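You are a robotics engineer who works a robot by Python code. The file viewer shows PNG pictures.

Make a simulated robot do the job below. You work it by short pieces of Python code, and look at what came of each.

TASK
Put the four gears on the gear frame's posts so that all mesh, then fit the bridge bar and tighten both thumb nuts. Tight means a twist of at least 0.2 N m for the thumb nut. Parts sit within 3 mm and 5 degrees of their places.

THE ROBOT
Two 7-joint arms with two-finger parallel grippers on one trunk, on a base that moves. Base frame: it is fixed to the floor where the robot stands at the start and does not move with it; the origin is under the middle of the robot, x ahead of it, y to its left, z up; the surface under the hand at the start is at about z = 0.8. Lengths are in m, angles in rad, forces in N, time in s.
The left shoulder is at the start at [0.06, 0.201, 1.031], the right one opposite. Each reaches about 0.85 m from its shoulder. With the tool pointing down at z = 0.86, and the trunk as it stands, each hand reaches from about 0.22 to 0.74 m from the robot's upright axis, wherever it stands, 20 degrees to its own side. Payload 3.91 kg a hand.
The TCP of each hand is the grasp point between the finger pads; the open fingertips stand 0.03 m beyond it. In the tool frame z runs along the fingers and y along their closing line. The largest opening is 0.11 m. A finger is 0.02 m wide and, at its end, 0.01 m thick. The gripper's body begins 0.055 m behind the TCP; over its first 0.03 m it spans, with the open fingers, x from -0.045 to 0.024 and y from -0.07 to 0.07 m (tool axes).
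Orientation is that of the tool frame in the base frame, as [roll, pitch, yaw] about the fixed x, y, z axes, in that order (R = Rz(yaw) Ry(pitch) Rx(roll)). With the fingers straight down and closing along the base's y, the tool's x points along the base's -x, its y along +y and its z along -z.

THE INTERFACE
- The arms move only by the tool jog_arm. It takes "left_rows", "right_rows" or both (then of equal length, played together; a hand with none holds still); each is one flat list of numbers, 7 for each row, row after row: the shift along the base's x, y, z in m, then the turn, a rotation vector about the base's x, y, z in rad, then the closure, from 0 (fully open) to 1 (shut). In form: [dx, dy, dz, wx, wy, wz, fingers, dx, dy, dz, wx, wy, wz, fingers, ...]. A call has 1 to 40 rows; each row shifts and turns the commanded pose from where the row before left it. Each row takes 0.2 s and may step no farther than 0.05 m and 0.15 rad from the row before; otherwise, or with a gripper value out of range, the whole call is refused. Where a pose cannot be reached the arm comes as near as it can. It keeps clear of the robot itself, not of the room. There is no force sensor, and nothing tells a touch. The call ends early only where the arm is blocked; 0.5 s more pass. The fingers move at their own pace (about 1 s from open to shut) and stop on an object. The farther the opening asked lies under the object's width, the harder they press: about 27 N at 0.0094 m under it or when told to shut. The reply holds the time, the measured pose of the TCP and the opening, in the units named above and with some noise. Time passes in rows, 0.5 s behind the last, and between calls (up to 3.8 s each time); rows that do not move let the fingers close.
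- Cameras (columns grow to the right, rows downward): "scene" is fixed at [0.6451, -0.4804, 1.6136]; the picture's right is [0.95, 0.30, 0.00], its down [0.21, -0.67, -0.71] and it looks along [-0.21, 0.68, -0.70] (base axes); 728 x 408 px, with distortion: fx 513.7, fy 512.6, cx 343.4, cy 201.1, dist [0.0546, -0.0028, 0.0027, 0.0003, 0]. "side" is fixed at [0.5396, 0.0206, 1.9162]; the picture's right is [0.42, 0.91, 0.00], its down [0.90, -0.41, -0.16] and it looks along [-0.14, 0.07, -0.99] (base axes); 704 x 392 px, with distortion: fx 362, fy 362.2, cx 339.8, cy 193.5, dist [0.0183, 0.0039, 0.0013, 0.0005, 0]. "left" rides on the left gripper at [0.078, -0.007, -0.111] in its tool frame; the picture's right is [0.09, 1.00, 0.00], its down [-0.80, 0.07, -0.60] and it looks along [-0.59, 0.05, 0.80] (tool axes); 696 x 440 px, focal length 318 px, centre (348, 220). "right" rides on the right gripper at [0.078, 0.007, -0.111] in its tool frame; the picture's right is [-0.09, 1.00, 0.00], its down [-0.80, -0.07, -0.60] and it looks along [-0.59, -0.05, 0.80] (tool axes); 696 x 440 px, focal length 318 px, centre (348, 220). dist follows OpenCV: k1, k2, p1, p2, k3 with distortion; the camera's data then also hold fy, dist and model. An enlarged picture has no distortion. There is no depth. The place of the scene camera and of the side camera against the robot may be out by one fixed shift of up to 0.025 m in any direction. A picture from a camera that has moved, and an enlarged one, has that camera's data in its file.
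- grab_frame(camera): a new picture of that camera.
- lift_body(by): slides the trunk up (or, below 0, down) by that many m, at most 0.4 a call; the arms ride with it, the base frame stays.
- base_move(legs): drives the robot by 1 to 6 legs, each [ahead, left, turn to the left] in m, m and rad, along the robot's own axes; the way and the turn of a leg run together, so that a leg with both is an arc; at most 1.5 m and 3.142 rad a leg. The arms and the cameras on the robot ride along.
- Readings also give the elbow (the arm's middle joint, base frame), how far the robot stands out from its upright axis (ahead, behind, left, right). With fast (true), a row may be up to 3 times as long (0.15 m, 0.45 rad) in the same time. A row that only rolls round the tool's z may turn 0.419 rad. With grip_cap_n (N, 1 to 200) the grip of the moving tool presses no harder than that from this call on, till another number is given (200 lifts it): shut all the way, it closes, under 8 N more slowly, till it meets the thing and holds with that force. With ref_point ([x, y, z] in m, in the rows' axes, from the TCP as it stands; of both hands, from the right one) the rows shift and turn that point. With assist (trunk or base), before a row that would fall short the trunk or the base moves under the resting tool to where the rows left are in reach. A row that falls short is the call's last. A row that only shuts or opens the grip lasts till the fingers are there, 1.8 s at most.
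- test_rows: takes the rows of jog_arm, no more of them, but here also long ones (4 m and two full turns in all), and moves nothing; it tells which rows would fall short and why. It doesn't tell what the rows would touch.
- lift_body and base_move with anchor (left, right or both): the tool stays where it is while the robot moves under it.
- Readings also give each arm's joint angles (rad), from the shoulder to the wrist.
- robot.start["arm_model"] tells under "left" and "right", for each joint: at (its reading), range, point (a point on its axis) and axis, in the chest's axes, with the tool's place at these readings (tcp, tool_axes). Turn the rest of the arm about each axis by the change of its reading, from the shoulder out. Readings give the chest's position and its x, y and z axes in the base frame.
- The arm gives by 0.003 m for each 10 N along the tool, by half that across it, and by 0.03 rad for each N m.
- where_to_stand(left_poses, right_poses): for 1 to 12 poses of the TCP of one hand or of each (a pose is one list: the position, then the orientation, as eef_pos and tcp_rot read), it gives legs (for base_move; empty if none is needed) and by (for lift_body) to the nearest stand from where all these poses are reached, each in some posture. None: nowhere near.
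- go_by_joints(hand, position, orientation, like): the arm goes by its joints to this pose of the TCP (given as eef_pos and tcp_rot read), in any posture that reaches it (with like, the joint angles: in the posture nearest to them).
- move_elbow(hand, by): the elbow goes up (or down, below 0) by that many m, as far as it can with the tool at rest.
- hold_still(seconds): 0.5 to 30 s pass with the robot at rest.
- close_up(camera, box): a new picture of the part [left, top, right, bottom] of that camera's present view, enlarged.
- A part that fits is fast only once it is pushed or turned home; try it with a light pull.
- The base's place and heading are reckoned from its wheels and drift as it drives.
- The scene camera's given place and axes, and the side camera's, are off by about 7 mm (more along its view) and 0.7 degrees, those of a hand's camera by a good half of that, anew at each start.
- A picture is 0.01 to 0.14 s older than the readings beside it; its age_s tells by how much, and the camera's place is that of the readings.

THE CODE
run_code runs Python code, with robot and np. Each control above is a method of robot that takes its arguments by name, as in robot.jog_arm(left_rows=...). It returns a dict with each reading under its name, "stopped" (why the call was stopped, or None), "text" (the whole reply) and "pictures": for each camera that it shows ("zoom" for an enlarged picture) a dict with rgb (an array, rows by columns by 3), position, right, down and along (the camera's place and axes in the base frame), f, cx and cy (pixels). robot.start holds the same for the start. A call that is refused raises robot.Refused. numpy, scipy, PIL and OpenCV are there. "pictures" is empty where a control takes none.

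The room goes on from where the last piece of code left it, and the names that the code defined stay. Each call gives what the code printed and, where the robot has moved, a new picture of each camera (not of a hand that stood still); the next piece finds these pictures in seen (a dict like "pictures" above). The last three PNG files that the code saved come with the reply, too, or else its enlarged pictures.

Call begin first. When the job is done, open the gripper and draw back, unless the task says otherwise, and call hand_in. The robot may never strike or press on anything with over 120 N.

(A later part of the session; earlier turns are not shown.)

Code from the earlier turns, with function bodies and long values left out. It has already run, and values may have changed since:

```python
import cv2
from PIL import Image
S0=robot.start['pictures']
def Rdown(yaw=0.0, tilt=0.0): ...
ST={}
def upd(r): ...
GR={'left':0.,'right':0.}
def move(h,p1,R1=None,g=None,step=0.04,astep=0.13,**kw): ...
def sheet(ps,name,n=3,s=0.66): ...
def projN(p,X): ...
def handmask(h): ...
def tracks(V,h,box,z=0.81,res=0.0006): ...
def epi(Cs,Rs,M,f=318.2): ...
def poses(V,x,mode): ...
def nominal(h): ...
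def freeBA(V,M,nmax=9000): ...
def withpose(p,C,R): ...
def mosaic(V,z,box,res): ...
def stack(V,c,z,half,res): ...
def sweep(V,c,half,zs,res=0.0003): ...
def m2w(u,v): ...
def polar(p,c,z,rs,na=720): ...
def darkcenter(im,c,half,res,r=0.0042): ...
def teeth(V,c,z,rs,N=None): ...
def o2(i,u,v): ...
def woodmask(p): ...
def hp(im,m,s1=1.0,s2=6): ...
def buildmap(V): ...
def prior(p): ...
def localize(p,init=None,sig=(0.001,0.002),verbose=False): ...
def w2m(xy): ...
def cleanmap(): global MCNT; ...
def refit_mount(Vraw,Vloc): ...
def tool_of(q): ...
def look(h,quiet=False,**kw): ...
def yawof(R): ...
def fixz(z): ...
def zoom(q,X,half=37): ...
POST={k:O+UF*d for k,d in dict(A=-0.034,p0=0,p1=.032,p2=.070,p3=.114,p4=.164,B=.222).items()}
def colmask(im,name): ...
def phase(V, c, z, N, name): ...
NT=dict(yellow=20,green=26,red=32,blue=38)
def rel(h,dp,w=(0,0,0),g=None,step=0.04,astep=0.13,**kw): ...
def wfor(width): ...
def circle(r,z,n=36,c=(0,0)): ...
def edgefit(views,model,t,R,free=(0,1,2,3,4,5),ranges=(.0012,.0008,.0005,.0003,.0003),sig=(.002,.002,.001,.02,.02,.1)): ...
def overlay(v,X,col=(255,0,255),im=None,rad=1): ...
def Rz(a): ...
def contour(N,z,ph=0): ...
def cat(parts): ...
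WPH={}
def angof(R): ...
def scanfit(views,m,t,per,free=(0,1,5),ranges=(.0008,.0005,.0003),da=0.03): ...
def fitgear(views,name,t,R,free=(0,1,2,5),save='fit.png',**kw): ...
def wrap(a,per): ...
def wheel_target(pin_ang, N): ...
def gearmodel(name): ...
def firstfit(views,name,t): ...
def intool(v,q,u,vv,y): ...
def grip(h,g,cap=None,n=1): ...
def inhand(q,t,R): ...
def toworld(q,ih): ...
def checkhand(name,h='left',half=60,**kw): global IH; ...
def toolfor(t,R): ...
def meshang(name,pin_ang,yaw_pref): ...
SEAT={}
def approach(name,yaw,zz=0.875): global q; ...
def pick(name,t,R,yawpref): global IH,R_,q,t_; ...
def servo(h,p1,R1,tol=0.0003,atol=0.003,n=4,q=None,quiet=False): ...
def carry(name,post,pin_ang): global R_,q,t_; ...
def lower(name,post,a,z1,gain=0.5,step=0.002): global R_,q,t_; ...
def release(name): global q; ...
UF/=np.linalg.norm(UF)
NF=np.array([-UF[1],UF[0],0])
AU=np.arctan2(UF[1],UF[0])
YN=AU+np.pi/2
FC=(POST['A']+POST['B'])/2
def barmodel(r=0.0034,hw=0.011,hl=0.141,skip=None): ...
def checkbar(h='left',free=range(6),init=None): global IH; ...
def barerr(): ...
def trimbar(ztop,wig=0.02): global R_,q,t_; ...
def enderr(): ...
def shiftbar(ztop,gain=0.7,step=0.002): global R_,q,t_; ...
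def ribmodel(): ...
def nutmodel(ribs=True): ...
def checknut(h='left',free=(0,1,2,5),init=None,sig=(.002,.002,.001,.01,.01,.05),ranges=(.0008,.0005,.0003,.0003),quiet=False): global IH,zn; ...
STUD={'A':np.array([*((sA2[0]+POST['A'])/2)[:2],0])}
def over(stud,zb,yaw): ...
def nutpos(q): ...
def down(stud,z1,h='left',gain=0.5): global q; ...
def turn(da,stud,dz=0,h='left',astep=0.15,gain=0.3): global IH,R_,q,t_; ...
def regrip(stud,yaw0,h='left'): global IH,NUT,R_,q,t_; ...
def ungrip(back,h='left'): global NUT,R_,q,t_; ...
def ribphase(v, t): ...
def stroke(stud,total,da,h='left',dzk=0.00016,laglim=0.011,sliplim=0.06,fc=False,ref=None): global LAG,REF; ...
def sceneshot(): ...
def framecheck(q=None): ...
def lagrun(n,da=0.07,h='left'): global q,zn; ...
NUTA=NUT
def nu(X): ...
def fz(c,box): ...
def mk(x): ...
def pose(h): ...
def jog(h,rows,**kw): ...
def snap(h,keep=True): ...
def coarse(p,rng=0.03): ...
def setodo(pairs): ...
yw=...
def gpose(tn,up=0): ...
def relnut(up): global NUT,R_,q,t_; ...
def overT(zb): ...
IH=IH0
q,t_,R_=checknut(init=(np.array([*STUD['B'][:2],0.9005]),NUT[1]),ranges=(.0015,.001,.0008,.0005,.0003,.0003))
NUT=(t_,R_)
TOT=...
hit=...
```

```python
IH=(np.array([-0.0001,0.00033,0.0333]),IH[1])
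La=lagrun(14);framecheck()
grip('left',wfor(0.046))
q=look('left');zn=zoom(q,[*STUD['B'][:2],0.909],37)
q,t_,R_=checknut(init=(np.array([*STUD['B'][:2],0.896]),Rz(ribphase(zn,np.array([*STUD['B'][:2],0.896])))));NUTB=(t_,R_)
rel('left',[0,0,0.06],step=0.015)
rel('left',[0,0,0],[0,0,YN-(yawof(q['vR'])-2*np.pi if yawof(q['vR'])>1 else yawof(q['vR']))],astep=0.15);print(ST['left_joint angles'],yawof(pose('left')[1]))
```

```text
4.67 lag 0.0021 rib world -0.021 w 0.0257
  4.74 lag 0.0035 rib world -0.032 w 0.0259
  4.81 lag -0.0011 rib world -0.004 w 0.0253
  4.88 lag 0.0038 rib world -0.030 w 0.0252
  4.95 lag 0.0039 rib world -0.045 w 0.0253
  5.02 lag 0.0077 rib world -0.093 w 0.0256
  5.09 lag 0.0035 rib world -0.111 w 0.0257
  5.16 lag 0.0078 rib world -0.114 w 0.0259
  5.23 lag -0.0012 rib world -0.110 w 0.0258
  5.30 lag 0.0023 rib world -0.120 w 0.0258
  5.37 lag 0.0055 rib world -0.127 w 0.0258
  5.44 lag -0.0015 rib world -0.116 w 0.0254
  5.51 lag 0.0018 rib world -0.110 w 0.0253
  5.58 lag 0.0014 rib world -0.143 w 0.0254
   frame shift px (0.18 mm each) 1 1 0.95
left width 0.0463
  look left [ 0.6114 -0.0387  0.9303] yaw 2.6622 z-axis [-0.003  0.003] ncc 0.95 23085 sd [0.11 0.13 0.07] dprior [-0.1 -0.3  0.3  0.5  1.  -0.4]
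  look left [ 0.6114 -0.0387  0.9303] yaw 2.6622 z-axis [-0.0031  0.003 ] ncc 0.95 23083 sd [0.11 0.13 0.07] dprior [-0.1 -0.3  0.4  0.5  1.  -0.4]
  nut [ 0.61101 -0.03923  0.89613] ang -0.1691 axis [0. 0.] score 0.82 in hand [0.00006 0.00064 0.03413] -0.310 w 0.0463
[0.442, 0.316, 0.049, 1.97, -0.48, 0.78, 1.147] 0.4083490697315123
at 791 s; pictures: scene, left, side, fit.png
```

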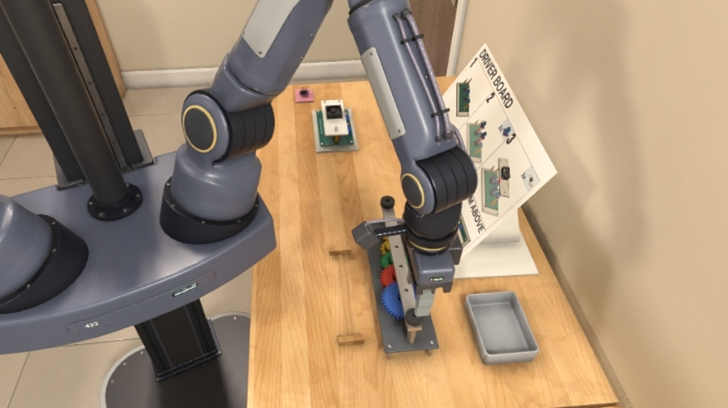

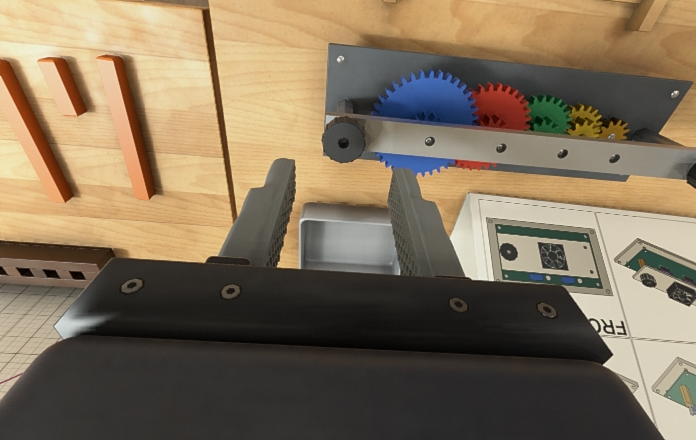

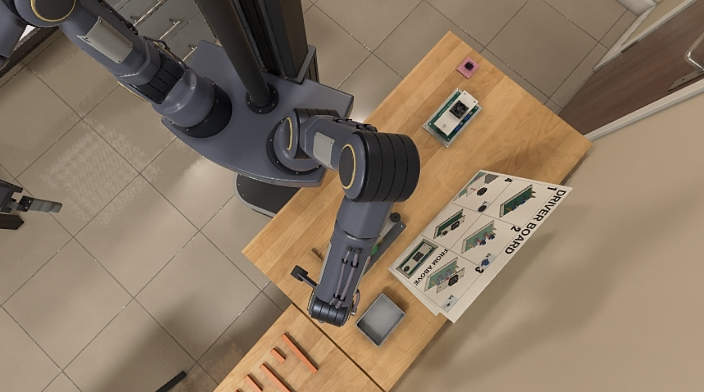

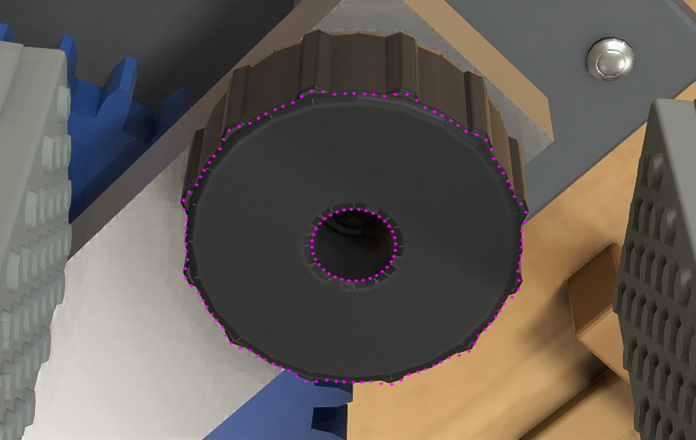

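```python
OUT=[]
for names,k in((('blue','red'),0.17),(('green','yellow'),0.08)):
    X=POST['A']+UF*k-NF*0.035
    move('left',[X[0],X[1],0.975],Rdown(YN));q=look('left')
    for n in names:
        t,R=SEAT[n];z=zoom(q,t+[0,0,.01]-NF*0.008,45)
        m=contour(NT[n],.007,WPH[n]);keep=(m[0]@R.T)@NF<-0.004;m=(m[0][keep],m[1][keep])
        t2,R2,s=edgefit([z],m,t,R,free=(0,1,2,5));print(n,t2.round(4),'turned %.3f'%(angof(R2)-angof(R)),'score %.2f'%s,'moved mm',((t2-t)*1000).round(2))
        OUT.append(dict(rgb=overlay(z,m[0]@R2.T+t2)))
sheet(OUT,'z.png',2,1.0)
move('left',[*POST['A'][:2],0.975],Rdown(YN))
q,t_,R_=checknut(init=NUTA);print('nut A before',NUTA[0],angof(NUTA[1]))
zs=[zoom(q,[*(POST['A']+UF*0.06)[:2],0.896],60)]
m=barmodel(.00343);keep=m[0][:,0]>-0.105;t2,R2,s=edgefit(zs,(m[0][keep],m[1][keep]),[*FC[:2],.896],Rz(AU));print('bar',((t2-FC)*1000).round(2),angof(R2)-AU,R2[2,:2],s)
```

```text
left at [0.5469 0.0264 0.9763] err mm [1.4 0.3 1.3] rot err [-0.001 -0.002 -0.007] w 0.0463
  look left [0.5461 0.026  0.9759] yaw 0.3955 z-axis [0.0001 0.    ] ncc 0.96 27307 sd [0.17 0.13 0.08] dprior [-0.9 -0.6 -0.4  1.   0.9 -0.3]
blue [0.5884 0.0141 0.8661] turned 0.000 score 0.98 moved mm [-0.14  0.04  0.01]
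red [0.5686 0.06   0.8574] turned 0.001 score 0.97 moved mm [-0.2  -0.12  0.19]
left at [0.5097 0.1088 0.9741] err mm [-0.5 -0.1 -0.9] rot err [-0.001 -0.002 -0.007] w 0.0463
  look left [0.5101 0.1081 0.9737] yaw 0.4049 z-axis [-0.0011 -0.    ] ncc 0.96 37874 sd [0.11 0.08 0.05] dprior [-0.2 -0.8 -0.4  0.9 -1.6 -1.4]
green [0.5515 0.1005 0.8483] turned 0.001 score 0.99 moved mm [-0.12 -0.13  0.  ]
yellow [0.5366 0.1351 0.8396] turned 0.003 score 0.97 moved mm [-0.18 -0.29  0.21]
left at [0.5099 0.1949 0.9744] err mm [-1.3 -1.3 -0.6] rot err [-0.002 -0.006 -0.009] w 0.0463
  look left [0.5111 0.1944 0.9748] yaw 0.3931 z-axis [0.0061 0.001 ] ncc 0.97 39954 sd [0.1  0.06 0.06] dprior [ 0.2 -0.1 -0.5  1.1 -0.7 -1.4]
  nut [0.5111  0.19621 0.89608] ang -0.2463 axis [0. 0.] score 0.93 in hand [-0.00017  0.00176  0.07869] -2.502 w 0.0463
nut A before [0.51093779 0.19632553 0.89610442] -0.24127514619674145
bar [ -0.3    0.26 895.94] -0.002860245358094371 [-0.00186953  0.0029248 ] 1.0
at 797 s; pictures: scene, left, side, z.png, fit.png
```

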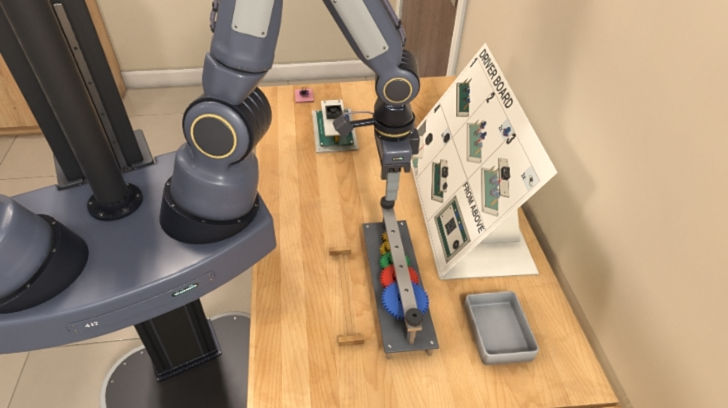

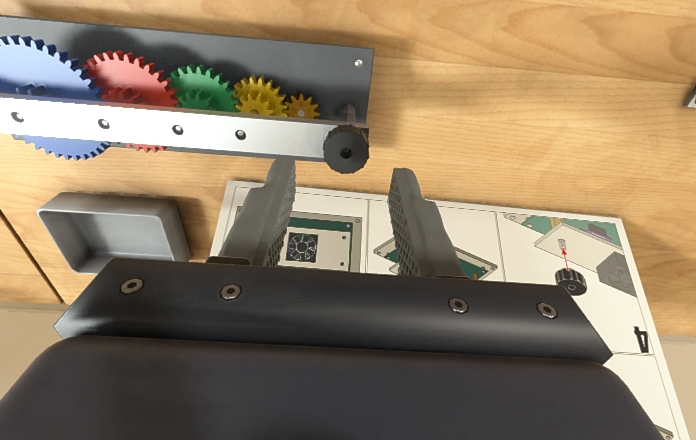

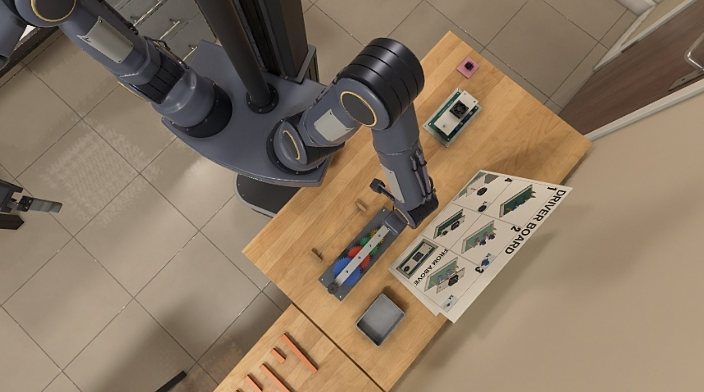

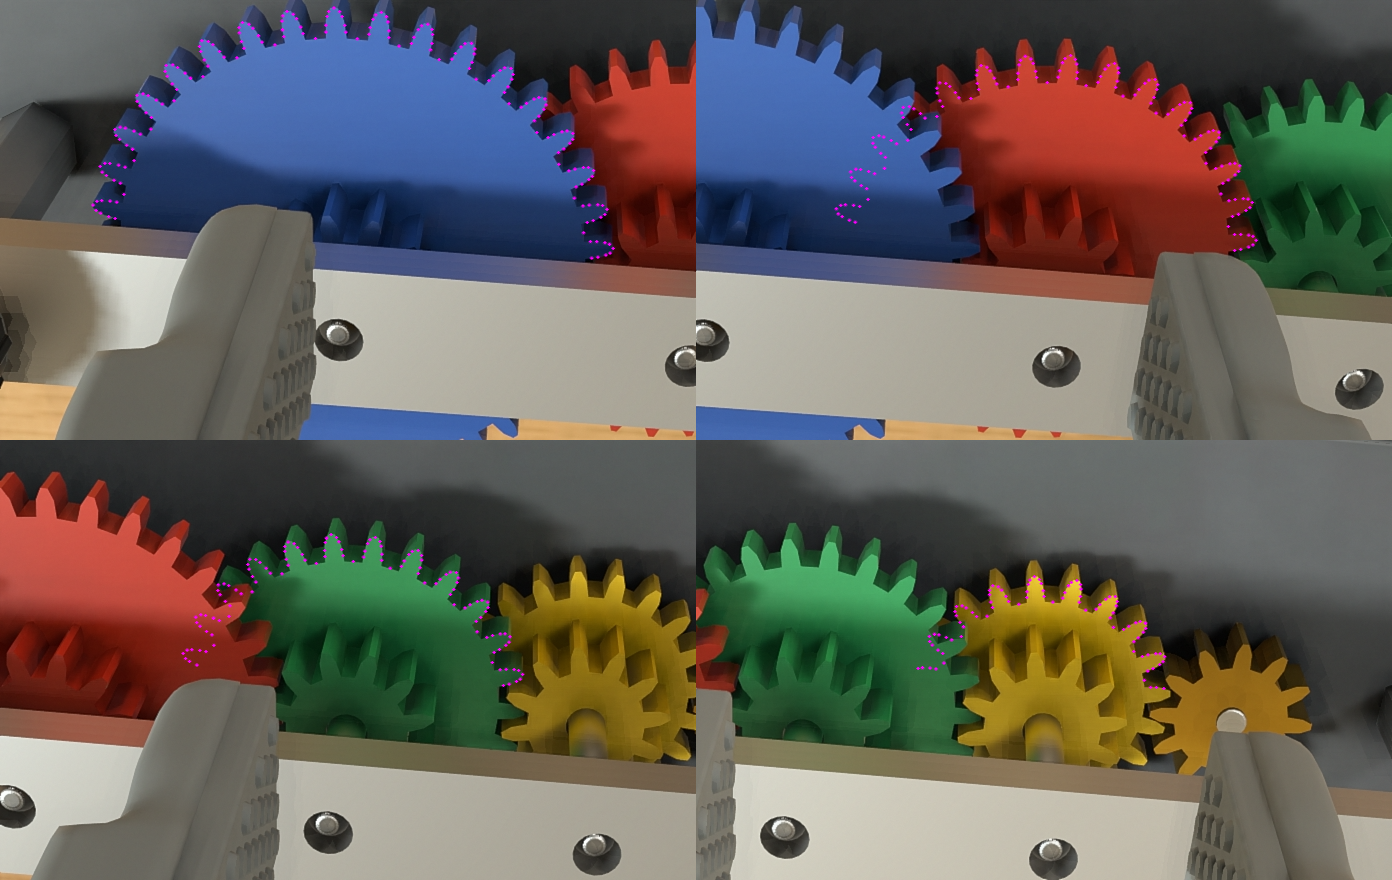

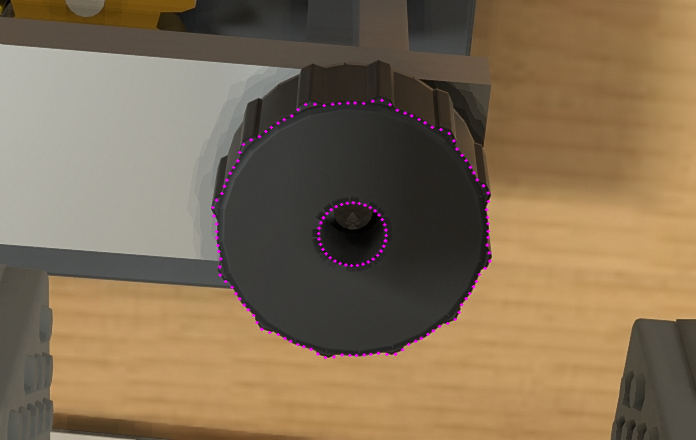

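```python
def springback(da):
    global q
    jog('left',[[0,0,0,0,0,-da/2,GR['left']]]*2)
    q=look('left',quiet=True);y1=yawof(q['vR']);j1=ST['left_joint angles'][6]
    grip('left',wfor(0.042));q=look('left',quiet=True);y2=yawof(q['vR'])
    print('  turn %.2f spring back %.4f rad = %.2f N m (joint 7: %.3f)'%(da,y1-y2,(y1-y2)/.03,j1-ST['left_joint angles'][6]))
print('control')
for da in(0.11,0.13):
    grip('left',wfor(0.028));springback(da)
NUT=(t_,R_)
q=servo('left',[*STUD['A'][:2],0.94],Rdown(1.3),tol=0.001,atol=0.01,n=2,quiet=True)
for da in(0.08,0.11,0.14,0.17):
    c=np.array([*STUD['A'][:2],0.8961]);zn=zoom(q,c+[0,0,.013],37)
    q,t_,R_=checknut(init=(c,Rz(ribphase(zn,c))),quiet=True);NUT=(t_,R_)
    regrip(STUD['A'],1.3);springback(da)
q,t_,R_=checknut(init=NUT);framecheck()
```

```text
control
left width 0.0285
left width 0.0423
  turn 0.11 spring back -0.0000 rad = -0.00 N m (joint 7: 0.002)
left width 0.0285
left width 0.0427
  turn 0.13 spring back 0.0087 rad = 0.29 N m (joint 7: 0.005)
  nut [0.511   0.19632 0.89605] ang -0.2573 axis [0. 0.] score 0.82 in hand [ 0.00028 -0.00003  0.04372] -1.584 w 0.0427
  at [ 0.09 -0.26 -0.05] yaw 1.049 q7 0.649
left width 0.0335
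left width 0.0254
  nut [0.5112  0.19654 0.89586] ang -0.2620 axis [0. 0.] score 0.73 in hand [-0.00064  0.00033  0.03236] -1.831 w 0.0254
left width 0.0425
  turn 0.08 spring back 0.0004 rad = 0.01 N m (joint 7: 0.004)
  nut [0.51116 0.19645 0.896  ] ang 0.2418 axis [0. 0.] score 0.85 in hand [-0.0005   0.00006  0.03182] -2.408 w 0.0425
  at [ 0.12 -0.09 -0.57] yaw 1.550 q7 1.121
left width 0.0335
left width 0.0253
  nut [0.51093 0.19649 0.89591] ang 0.2423 axis [0. 0.] score 0.77 in hand [-0.00078  0.00035  0.03195] -1.833 w 0.0253
left width 0.0416
  turn 0.11 spring back 0.0092 rad = 0.31 N m (joint 7: 0.005)
  nut [0.51096 0.19629 0.89609] ang 0.2428 axis [0. 0.] score 0.80 in hand [0.00005 0.00023 0.03248] -1.946 w 0.0416
  at [ 0.14 -0.28  0.4 ] yaw 1.551 q7 1.122
left width 0.0325
left width 0.0253
  nut [0.51095 0.19652 0.89588] ang 0.2540 axis [0. 0.] score 0.76 in hand [-0.00039  0.00034  0.03247] -1.845 w 0.0253
left width 0.0415
  turn 0.14 spring back 0.0001 rad = 0.00 N m (joint 7: -0.002)
  nut [0.51096 0.19627 0.89613] ang 0.2260 axis [0. 0.] score 0.81 in hand [0.00032 0.00009 0.03286] -1.957 w 0.0415
  at [-0.21 -0.8  -0.27] yaw 1.535 q7 1.108
left width 0.0327
left width 0.0254
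  nut [0.51094 0.19649 0.89594] ang 0.2181 axis [0. 0.] score 0.76 in hand [-0.00053  0.00033  0.03244] -1.825 w 0.0254
left width 0.0419
  turn 0.17 spring back 0.0002 rad = 0.01 N m (joint 7: 0.000)
  look left [0.5099 0.1954 0.9288] yaw 1.3684 z-axis [0.0005 0.0054] ncc 0.97 33656 sd [0.05 0.07 0.02] dprior [ 0.4 -0.9 -0.8  0.5 -0.2 -0.9]
  nut [0.51096 0.1963  0.89613] ang 0.2261 axis [0. 0.] score 0.80 in hand [-0.0009  -0.00088  0.03265] -1.999 w 0.0419
   frame shift px (0.18 mm each) 1 1 0.98
at 842 s; pictures: scene, left, side, fit.png
```

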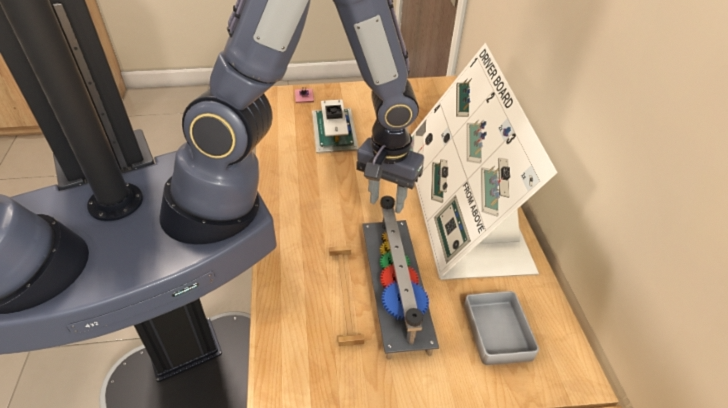

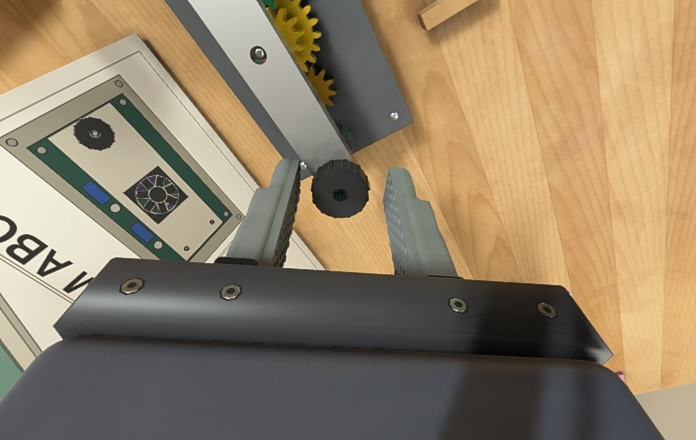

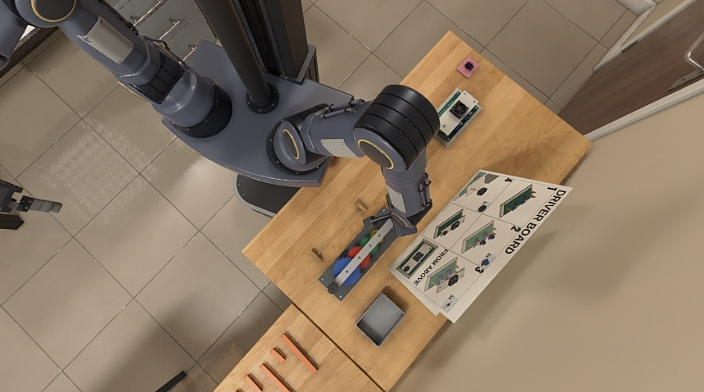

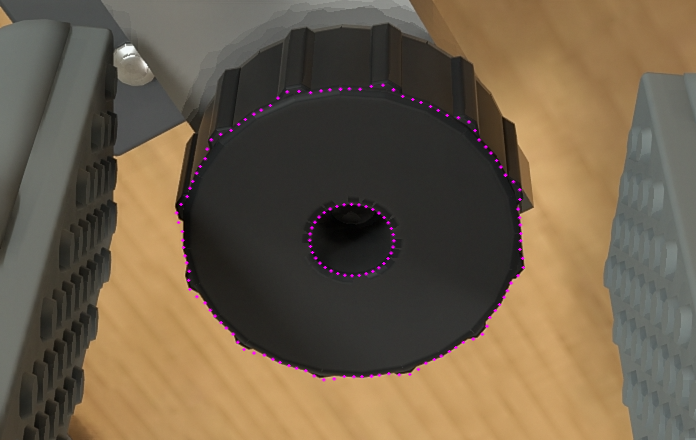

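```python
def pushtest(cap,up,steps):
    global q
    q=servo('left',np.array([*STUD['A'][:2],0.9287+up])-Rdown(yw)@np.array([-0.0001,0.00033,0]),Rdown(yw),tol=0.0007,atol=0.008,n=3,quiet=True)
    grip('left',wfor(0.033));grip('left',1.0,cap=cap);q=look('left',quiet=True)
    z0=q['vp'][2];c=0;print('cap',cap,'z0 %.4f'%z0)
    for d in steps:
        rel('left',[0,0,-d],step=0.001);c+=d
        q=look('left',quiet=True);mv=z0-q['vp'][2];print('   t %.1f commanded %.1f mm, moved %.2f mm, push %.1f N'%(ST['time_s'],c*1000,mv*1000,(c-mv)/0.0003))
        if mv>0.002:break
    rel('left',[0,0,c-mv],step=0.002);grip('left',wfor(0.042));q=look('left',quiet=True);print('   free z %.4f'%q['vp'][2])
yw=1.3+wrap(angof(R_)+np.pi/12-1.3,np.pi/6)
pushtest(8,0.004,[0.001]*7)
pushtest(200,0.004,[0.002,0.002,0.002,0.002,0.001,0.001])
framecheck()
```

```text
left width 0.0324
left width 0.0258
cap 8 z0 0.9326
   t 849.5 commanded 1.0 mm, moved 0.00 mm, push 3.3 N
   t 850.3 commanded 2.0 mm, moved 0.06 mm, push 6.5 N
   t 851.3 commanded 3.0 mm, moved 1.06 mm, push 6.5 N
   t 852.2 commanded 4.0 mm, moved 1.66 mm, push 7.8 N
   t 853.2 commanded 5.0 mm, moved 2.47 mm, push 8.4 N
left width 0.0418
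   free z 0.9305
left width 0.0329
left width 0.0252
cap 200 z0 0.9329
   t 861.4 commanded 2.0 mm, moved 0.02 mm, push 6.6 N
   t 862.4 commanded 4.0 mm, moved 0.02 mm, push 13.3 N
   t 863.4 commanded 6.0 mm, moved 0.04 mm, push 19.9 N
   t 864.5 commanded 8.0 mm, moved 0.93 mm, push 23.6 N
   t 865.5 commanded 9.0 mm, moved 1.35 mm, push 25.5 N
   t 866.4 commanded 10.0 mm, moved 2.36 mm, push 25.5 N
left width 0.0424
   free z 0.9307
   frame shift px (0.18 mm each) 1 1 0.98
at 869 s; pictures: scene, left, side, 1926_zoom.png
```

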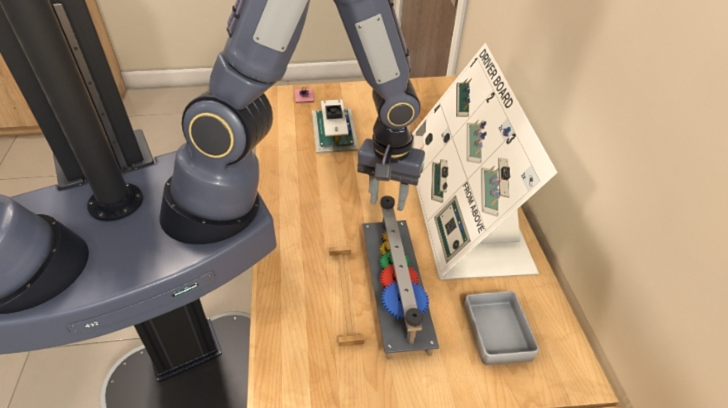

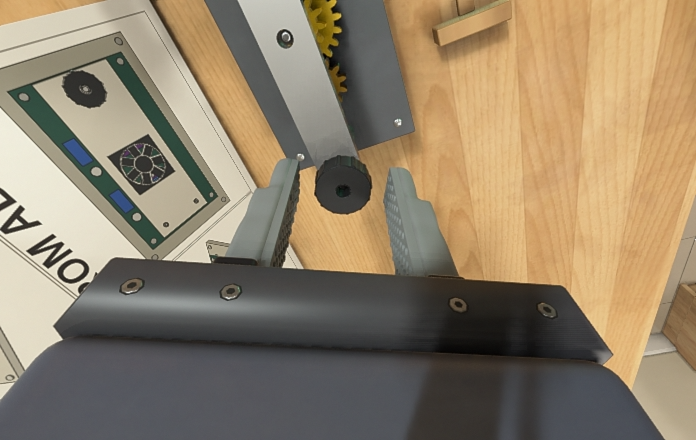

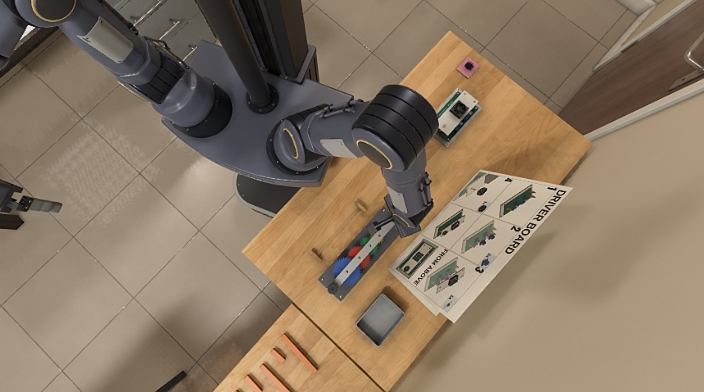

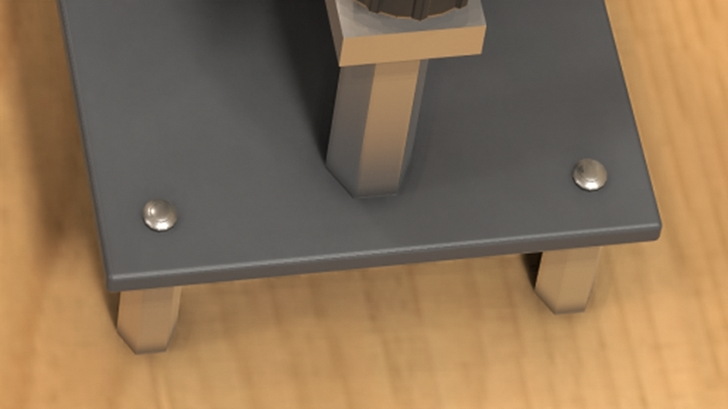

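```python
c=np.array([*STUD['A'][:2],0.8961]);q,t_,R_=checknut(init=(c,R_))
rel('left',[0,0,0.08],step=0.015)
grip('left',0.0)
move('left',[0.52,0.05,1.12],Rdown(0.4))
move('left',[0.45,-0.17,1.16],Rdown(-0.4))
r=upd(robot.base_move(legs=[[-0.078,-0.049,0]]));print(r['stopped'],ST['robot x, y, heading'])
upd(robot.hold_still(seconds=3))
out=[]
for c in('scene','side'):
    a=S0[c]['rgb'];b=robot.grab_frame(camera=c)['pictures'][c]['rgb'];out.append(cv2.resize(np.hstack([a,b,cv2.absdiff(a,b)]),(1800,336)))
Image.fromarray(np.vstack(out)).save('cmp.png')
Image.fromarray(robot.close_up(camera='scene',box=[290,185,560,365])['pictures']['zoom']['rgb']).save('fin1.png')
Image.fromarray(robot.close_up(camera='side',box=[290,195,430,310])['pictures']['zoom']['rgb']).save('fin2.png')
print(ST['left_gripper_width'],ST['right_gripper_width'])
```

```text
look left [0.5113 0.1964 0.9307] yaw 1.5329 z-axis [-0.0011  0.0011] ncc 0.97 31785 sd [0.05 0.08 0.03] dprior [-0.3 -0.3 -0.1  1.3 -0.6 -0.6]
  nut [0.51094 0.19627 0.89616] ang 0.2171 axis [0. 0.] score 0.86 in hand [0.0002  0.00028 0.0345 ] -1.826 w 0.0424
left width 0.1099
left at [0.5217 0.0512 1.1175] err mm [ 1.7  1.2 -2.5] rot err [-0.003 -0.002  0.002] w 0.1099
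left at [ 0.452  -0.1697  1.1626] err mm [2.  0.3 2.6] rot err [ 0.002  0.003 -0.003] w 0.1099
None [0.0004, -0.0041, -0.778]
0.1099 0.1101
at 882 s; pictures: scene, right, left, side, cmp.png, fin1.png, fin2.png
```

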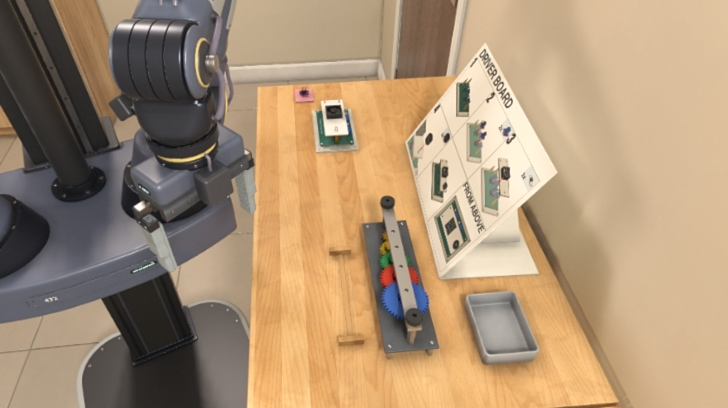

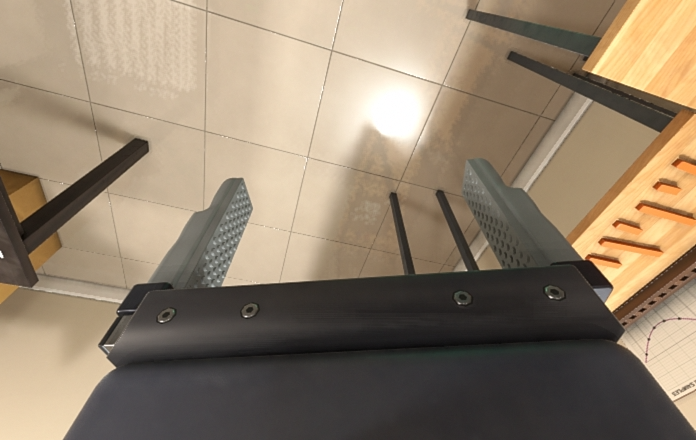

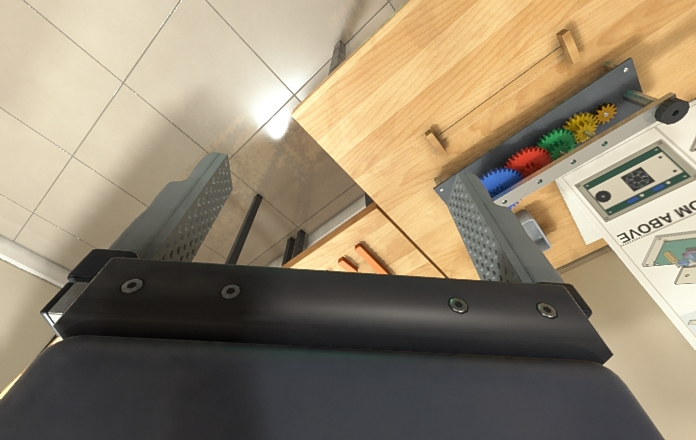

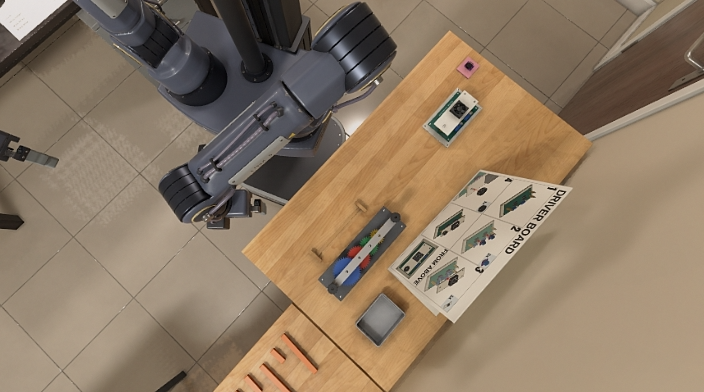

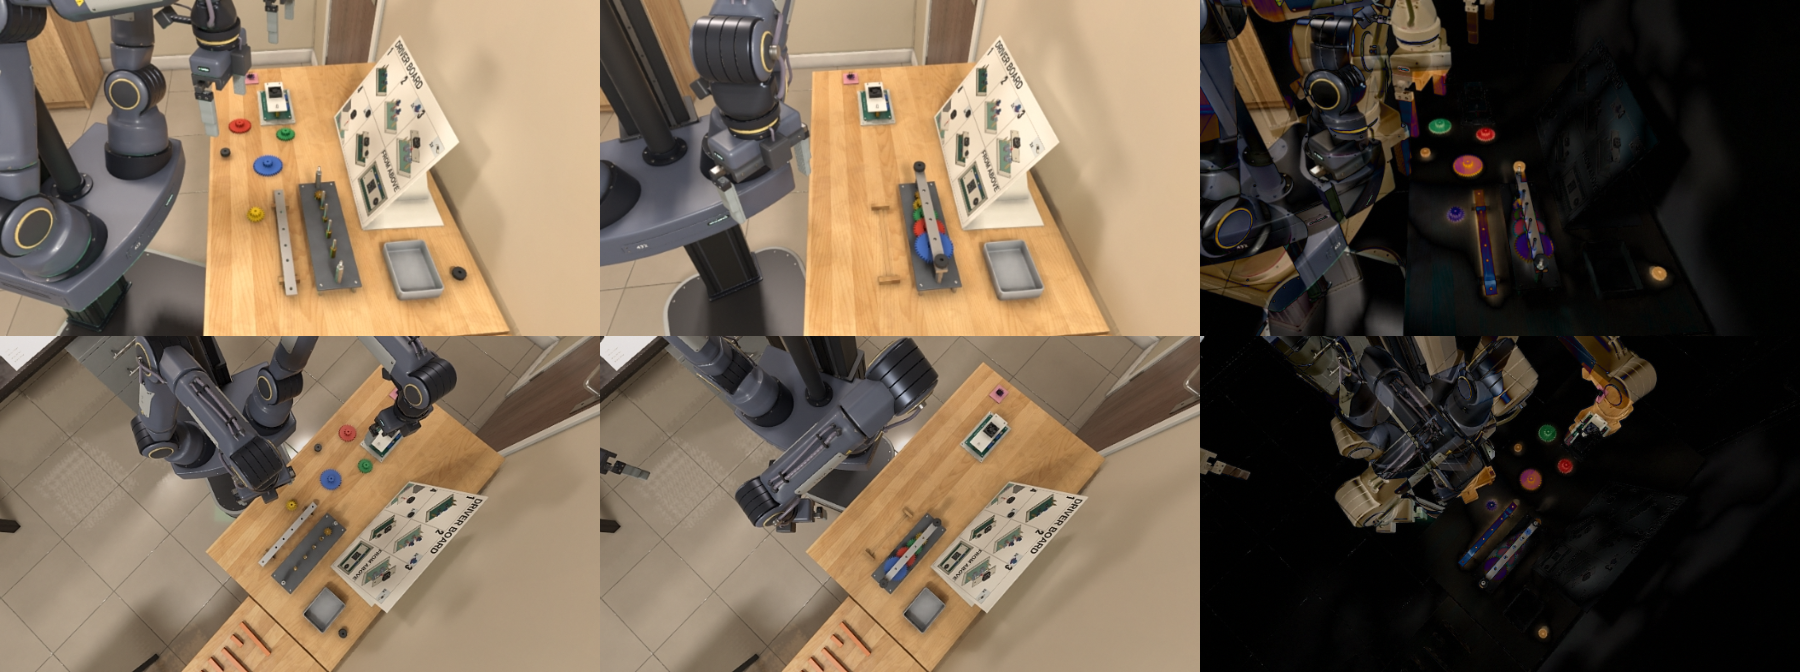

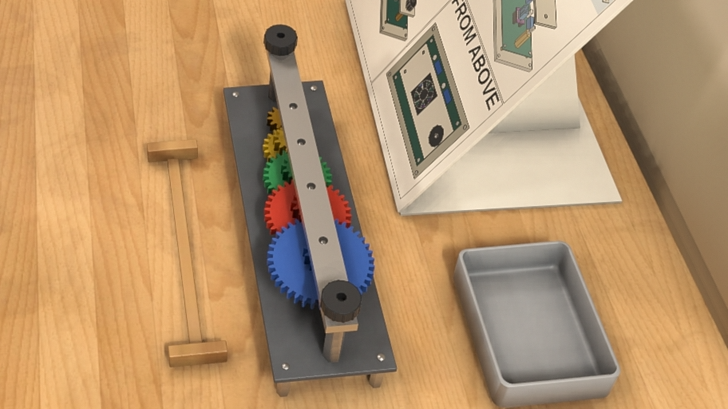

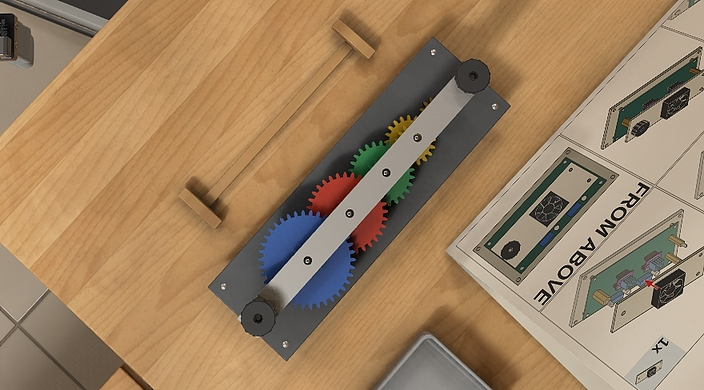

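Request:
hand_in()

```text
Handed in.
```

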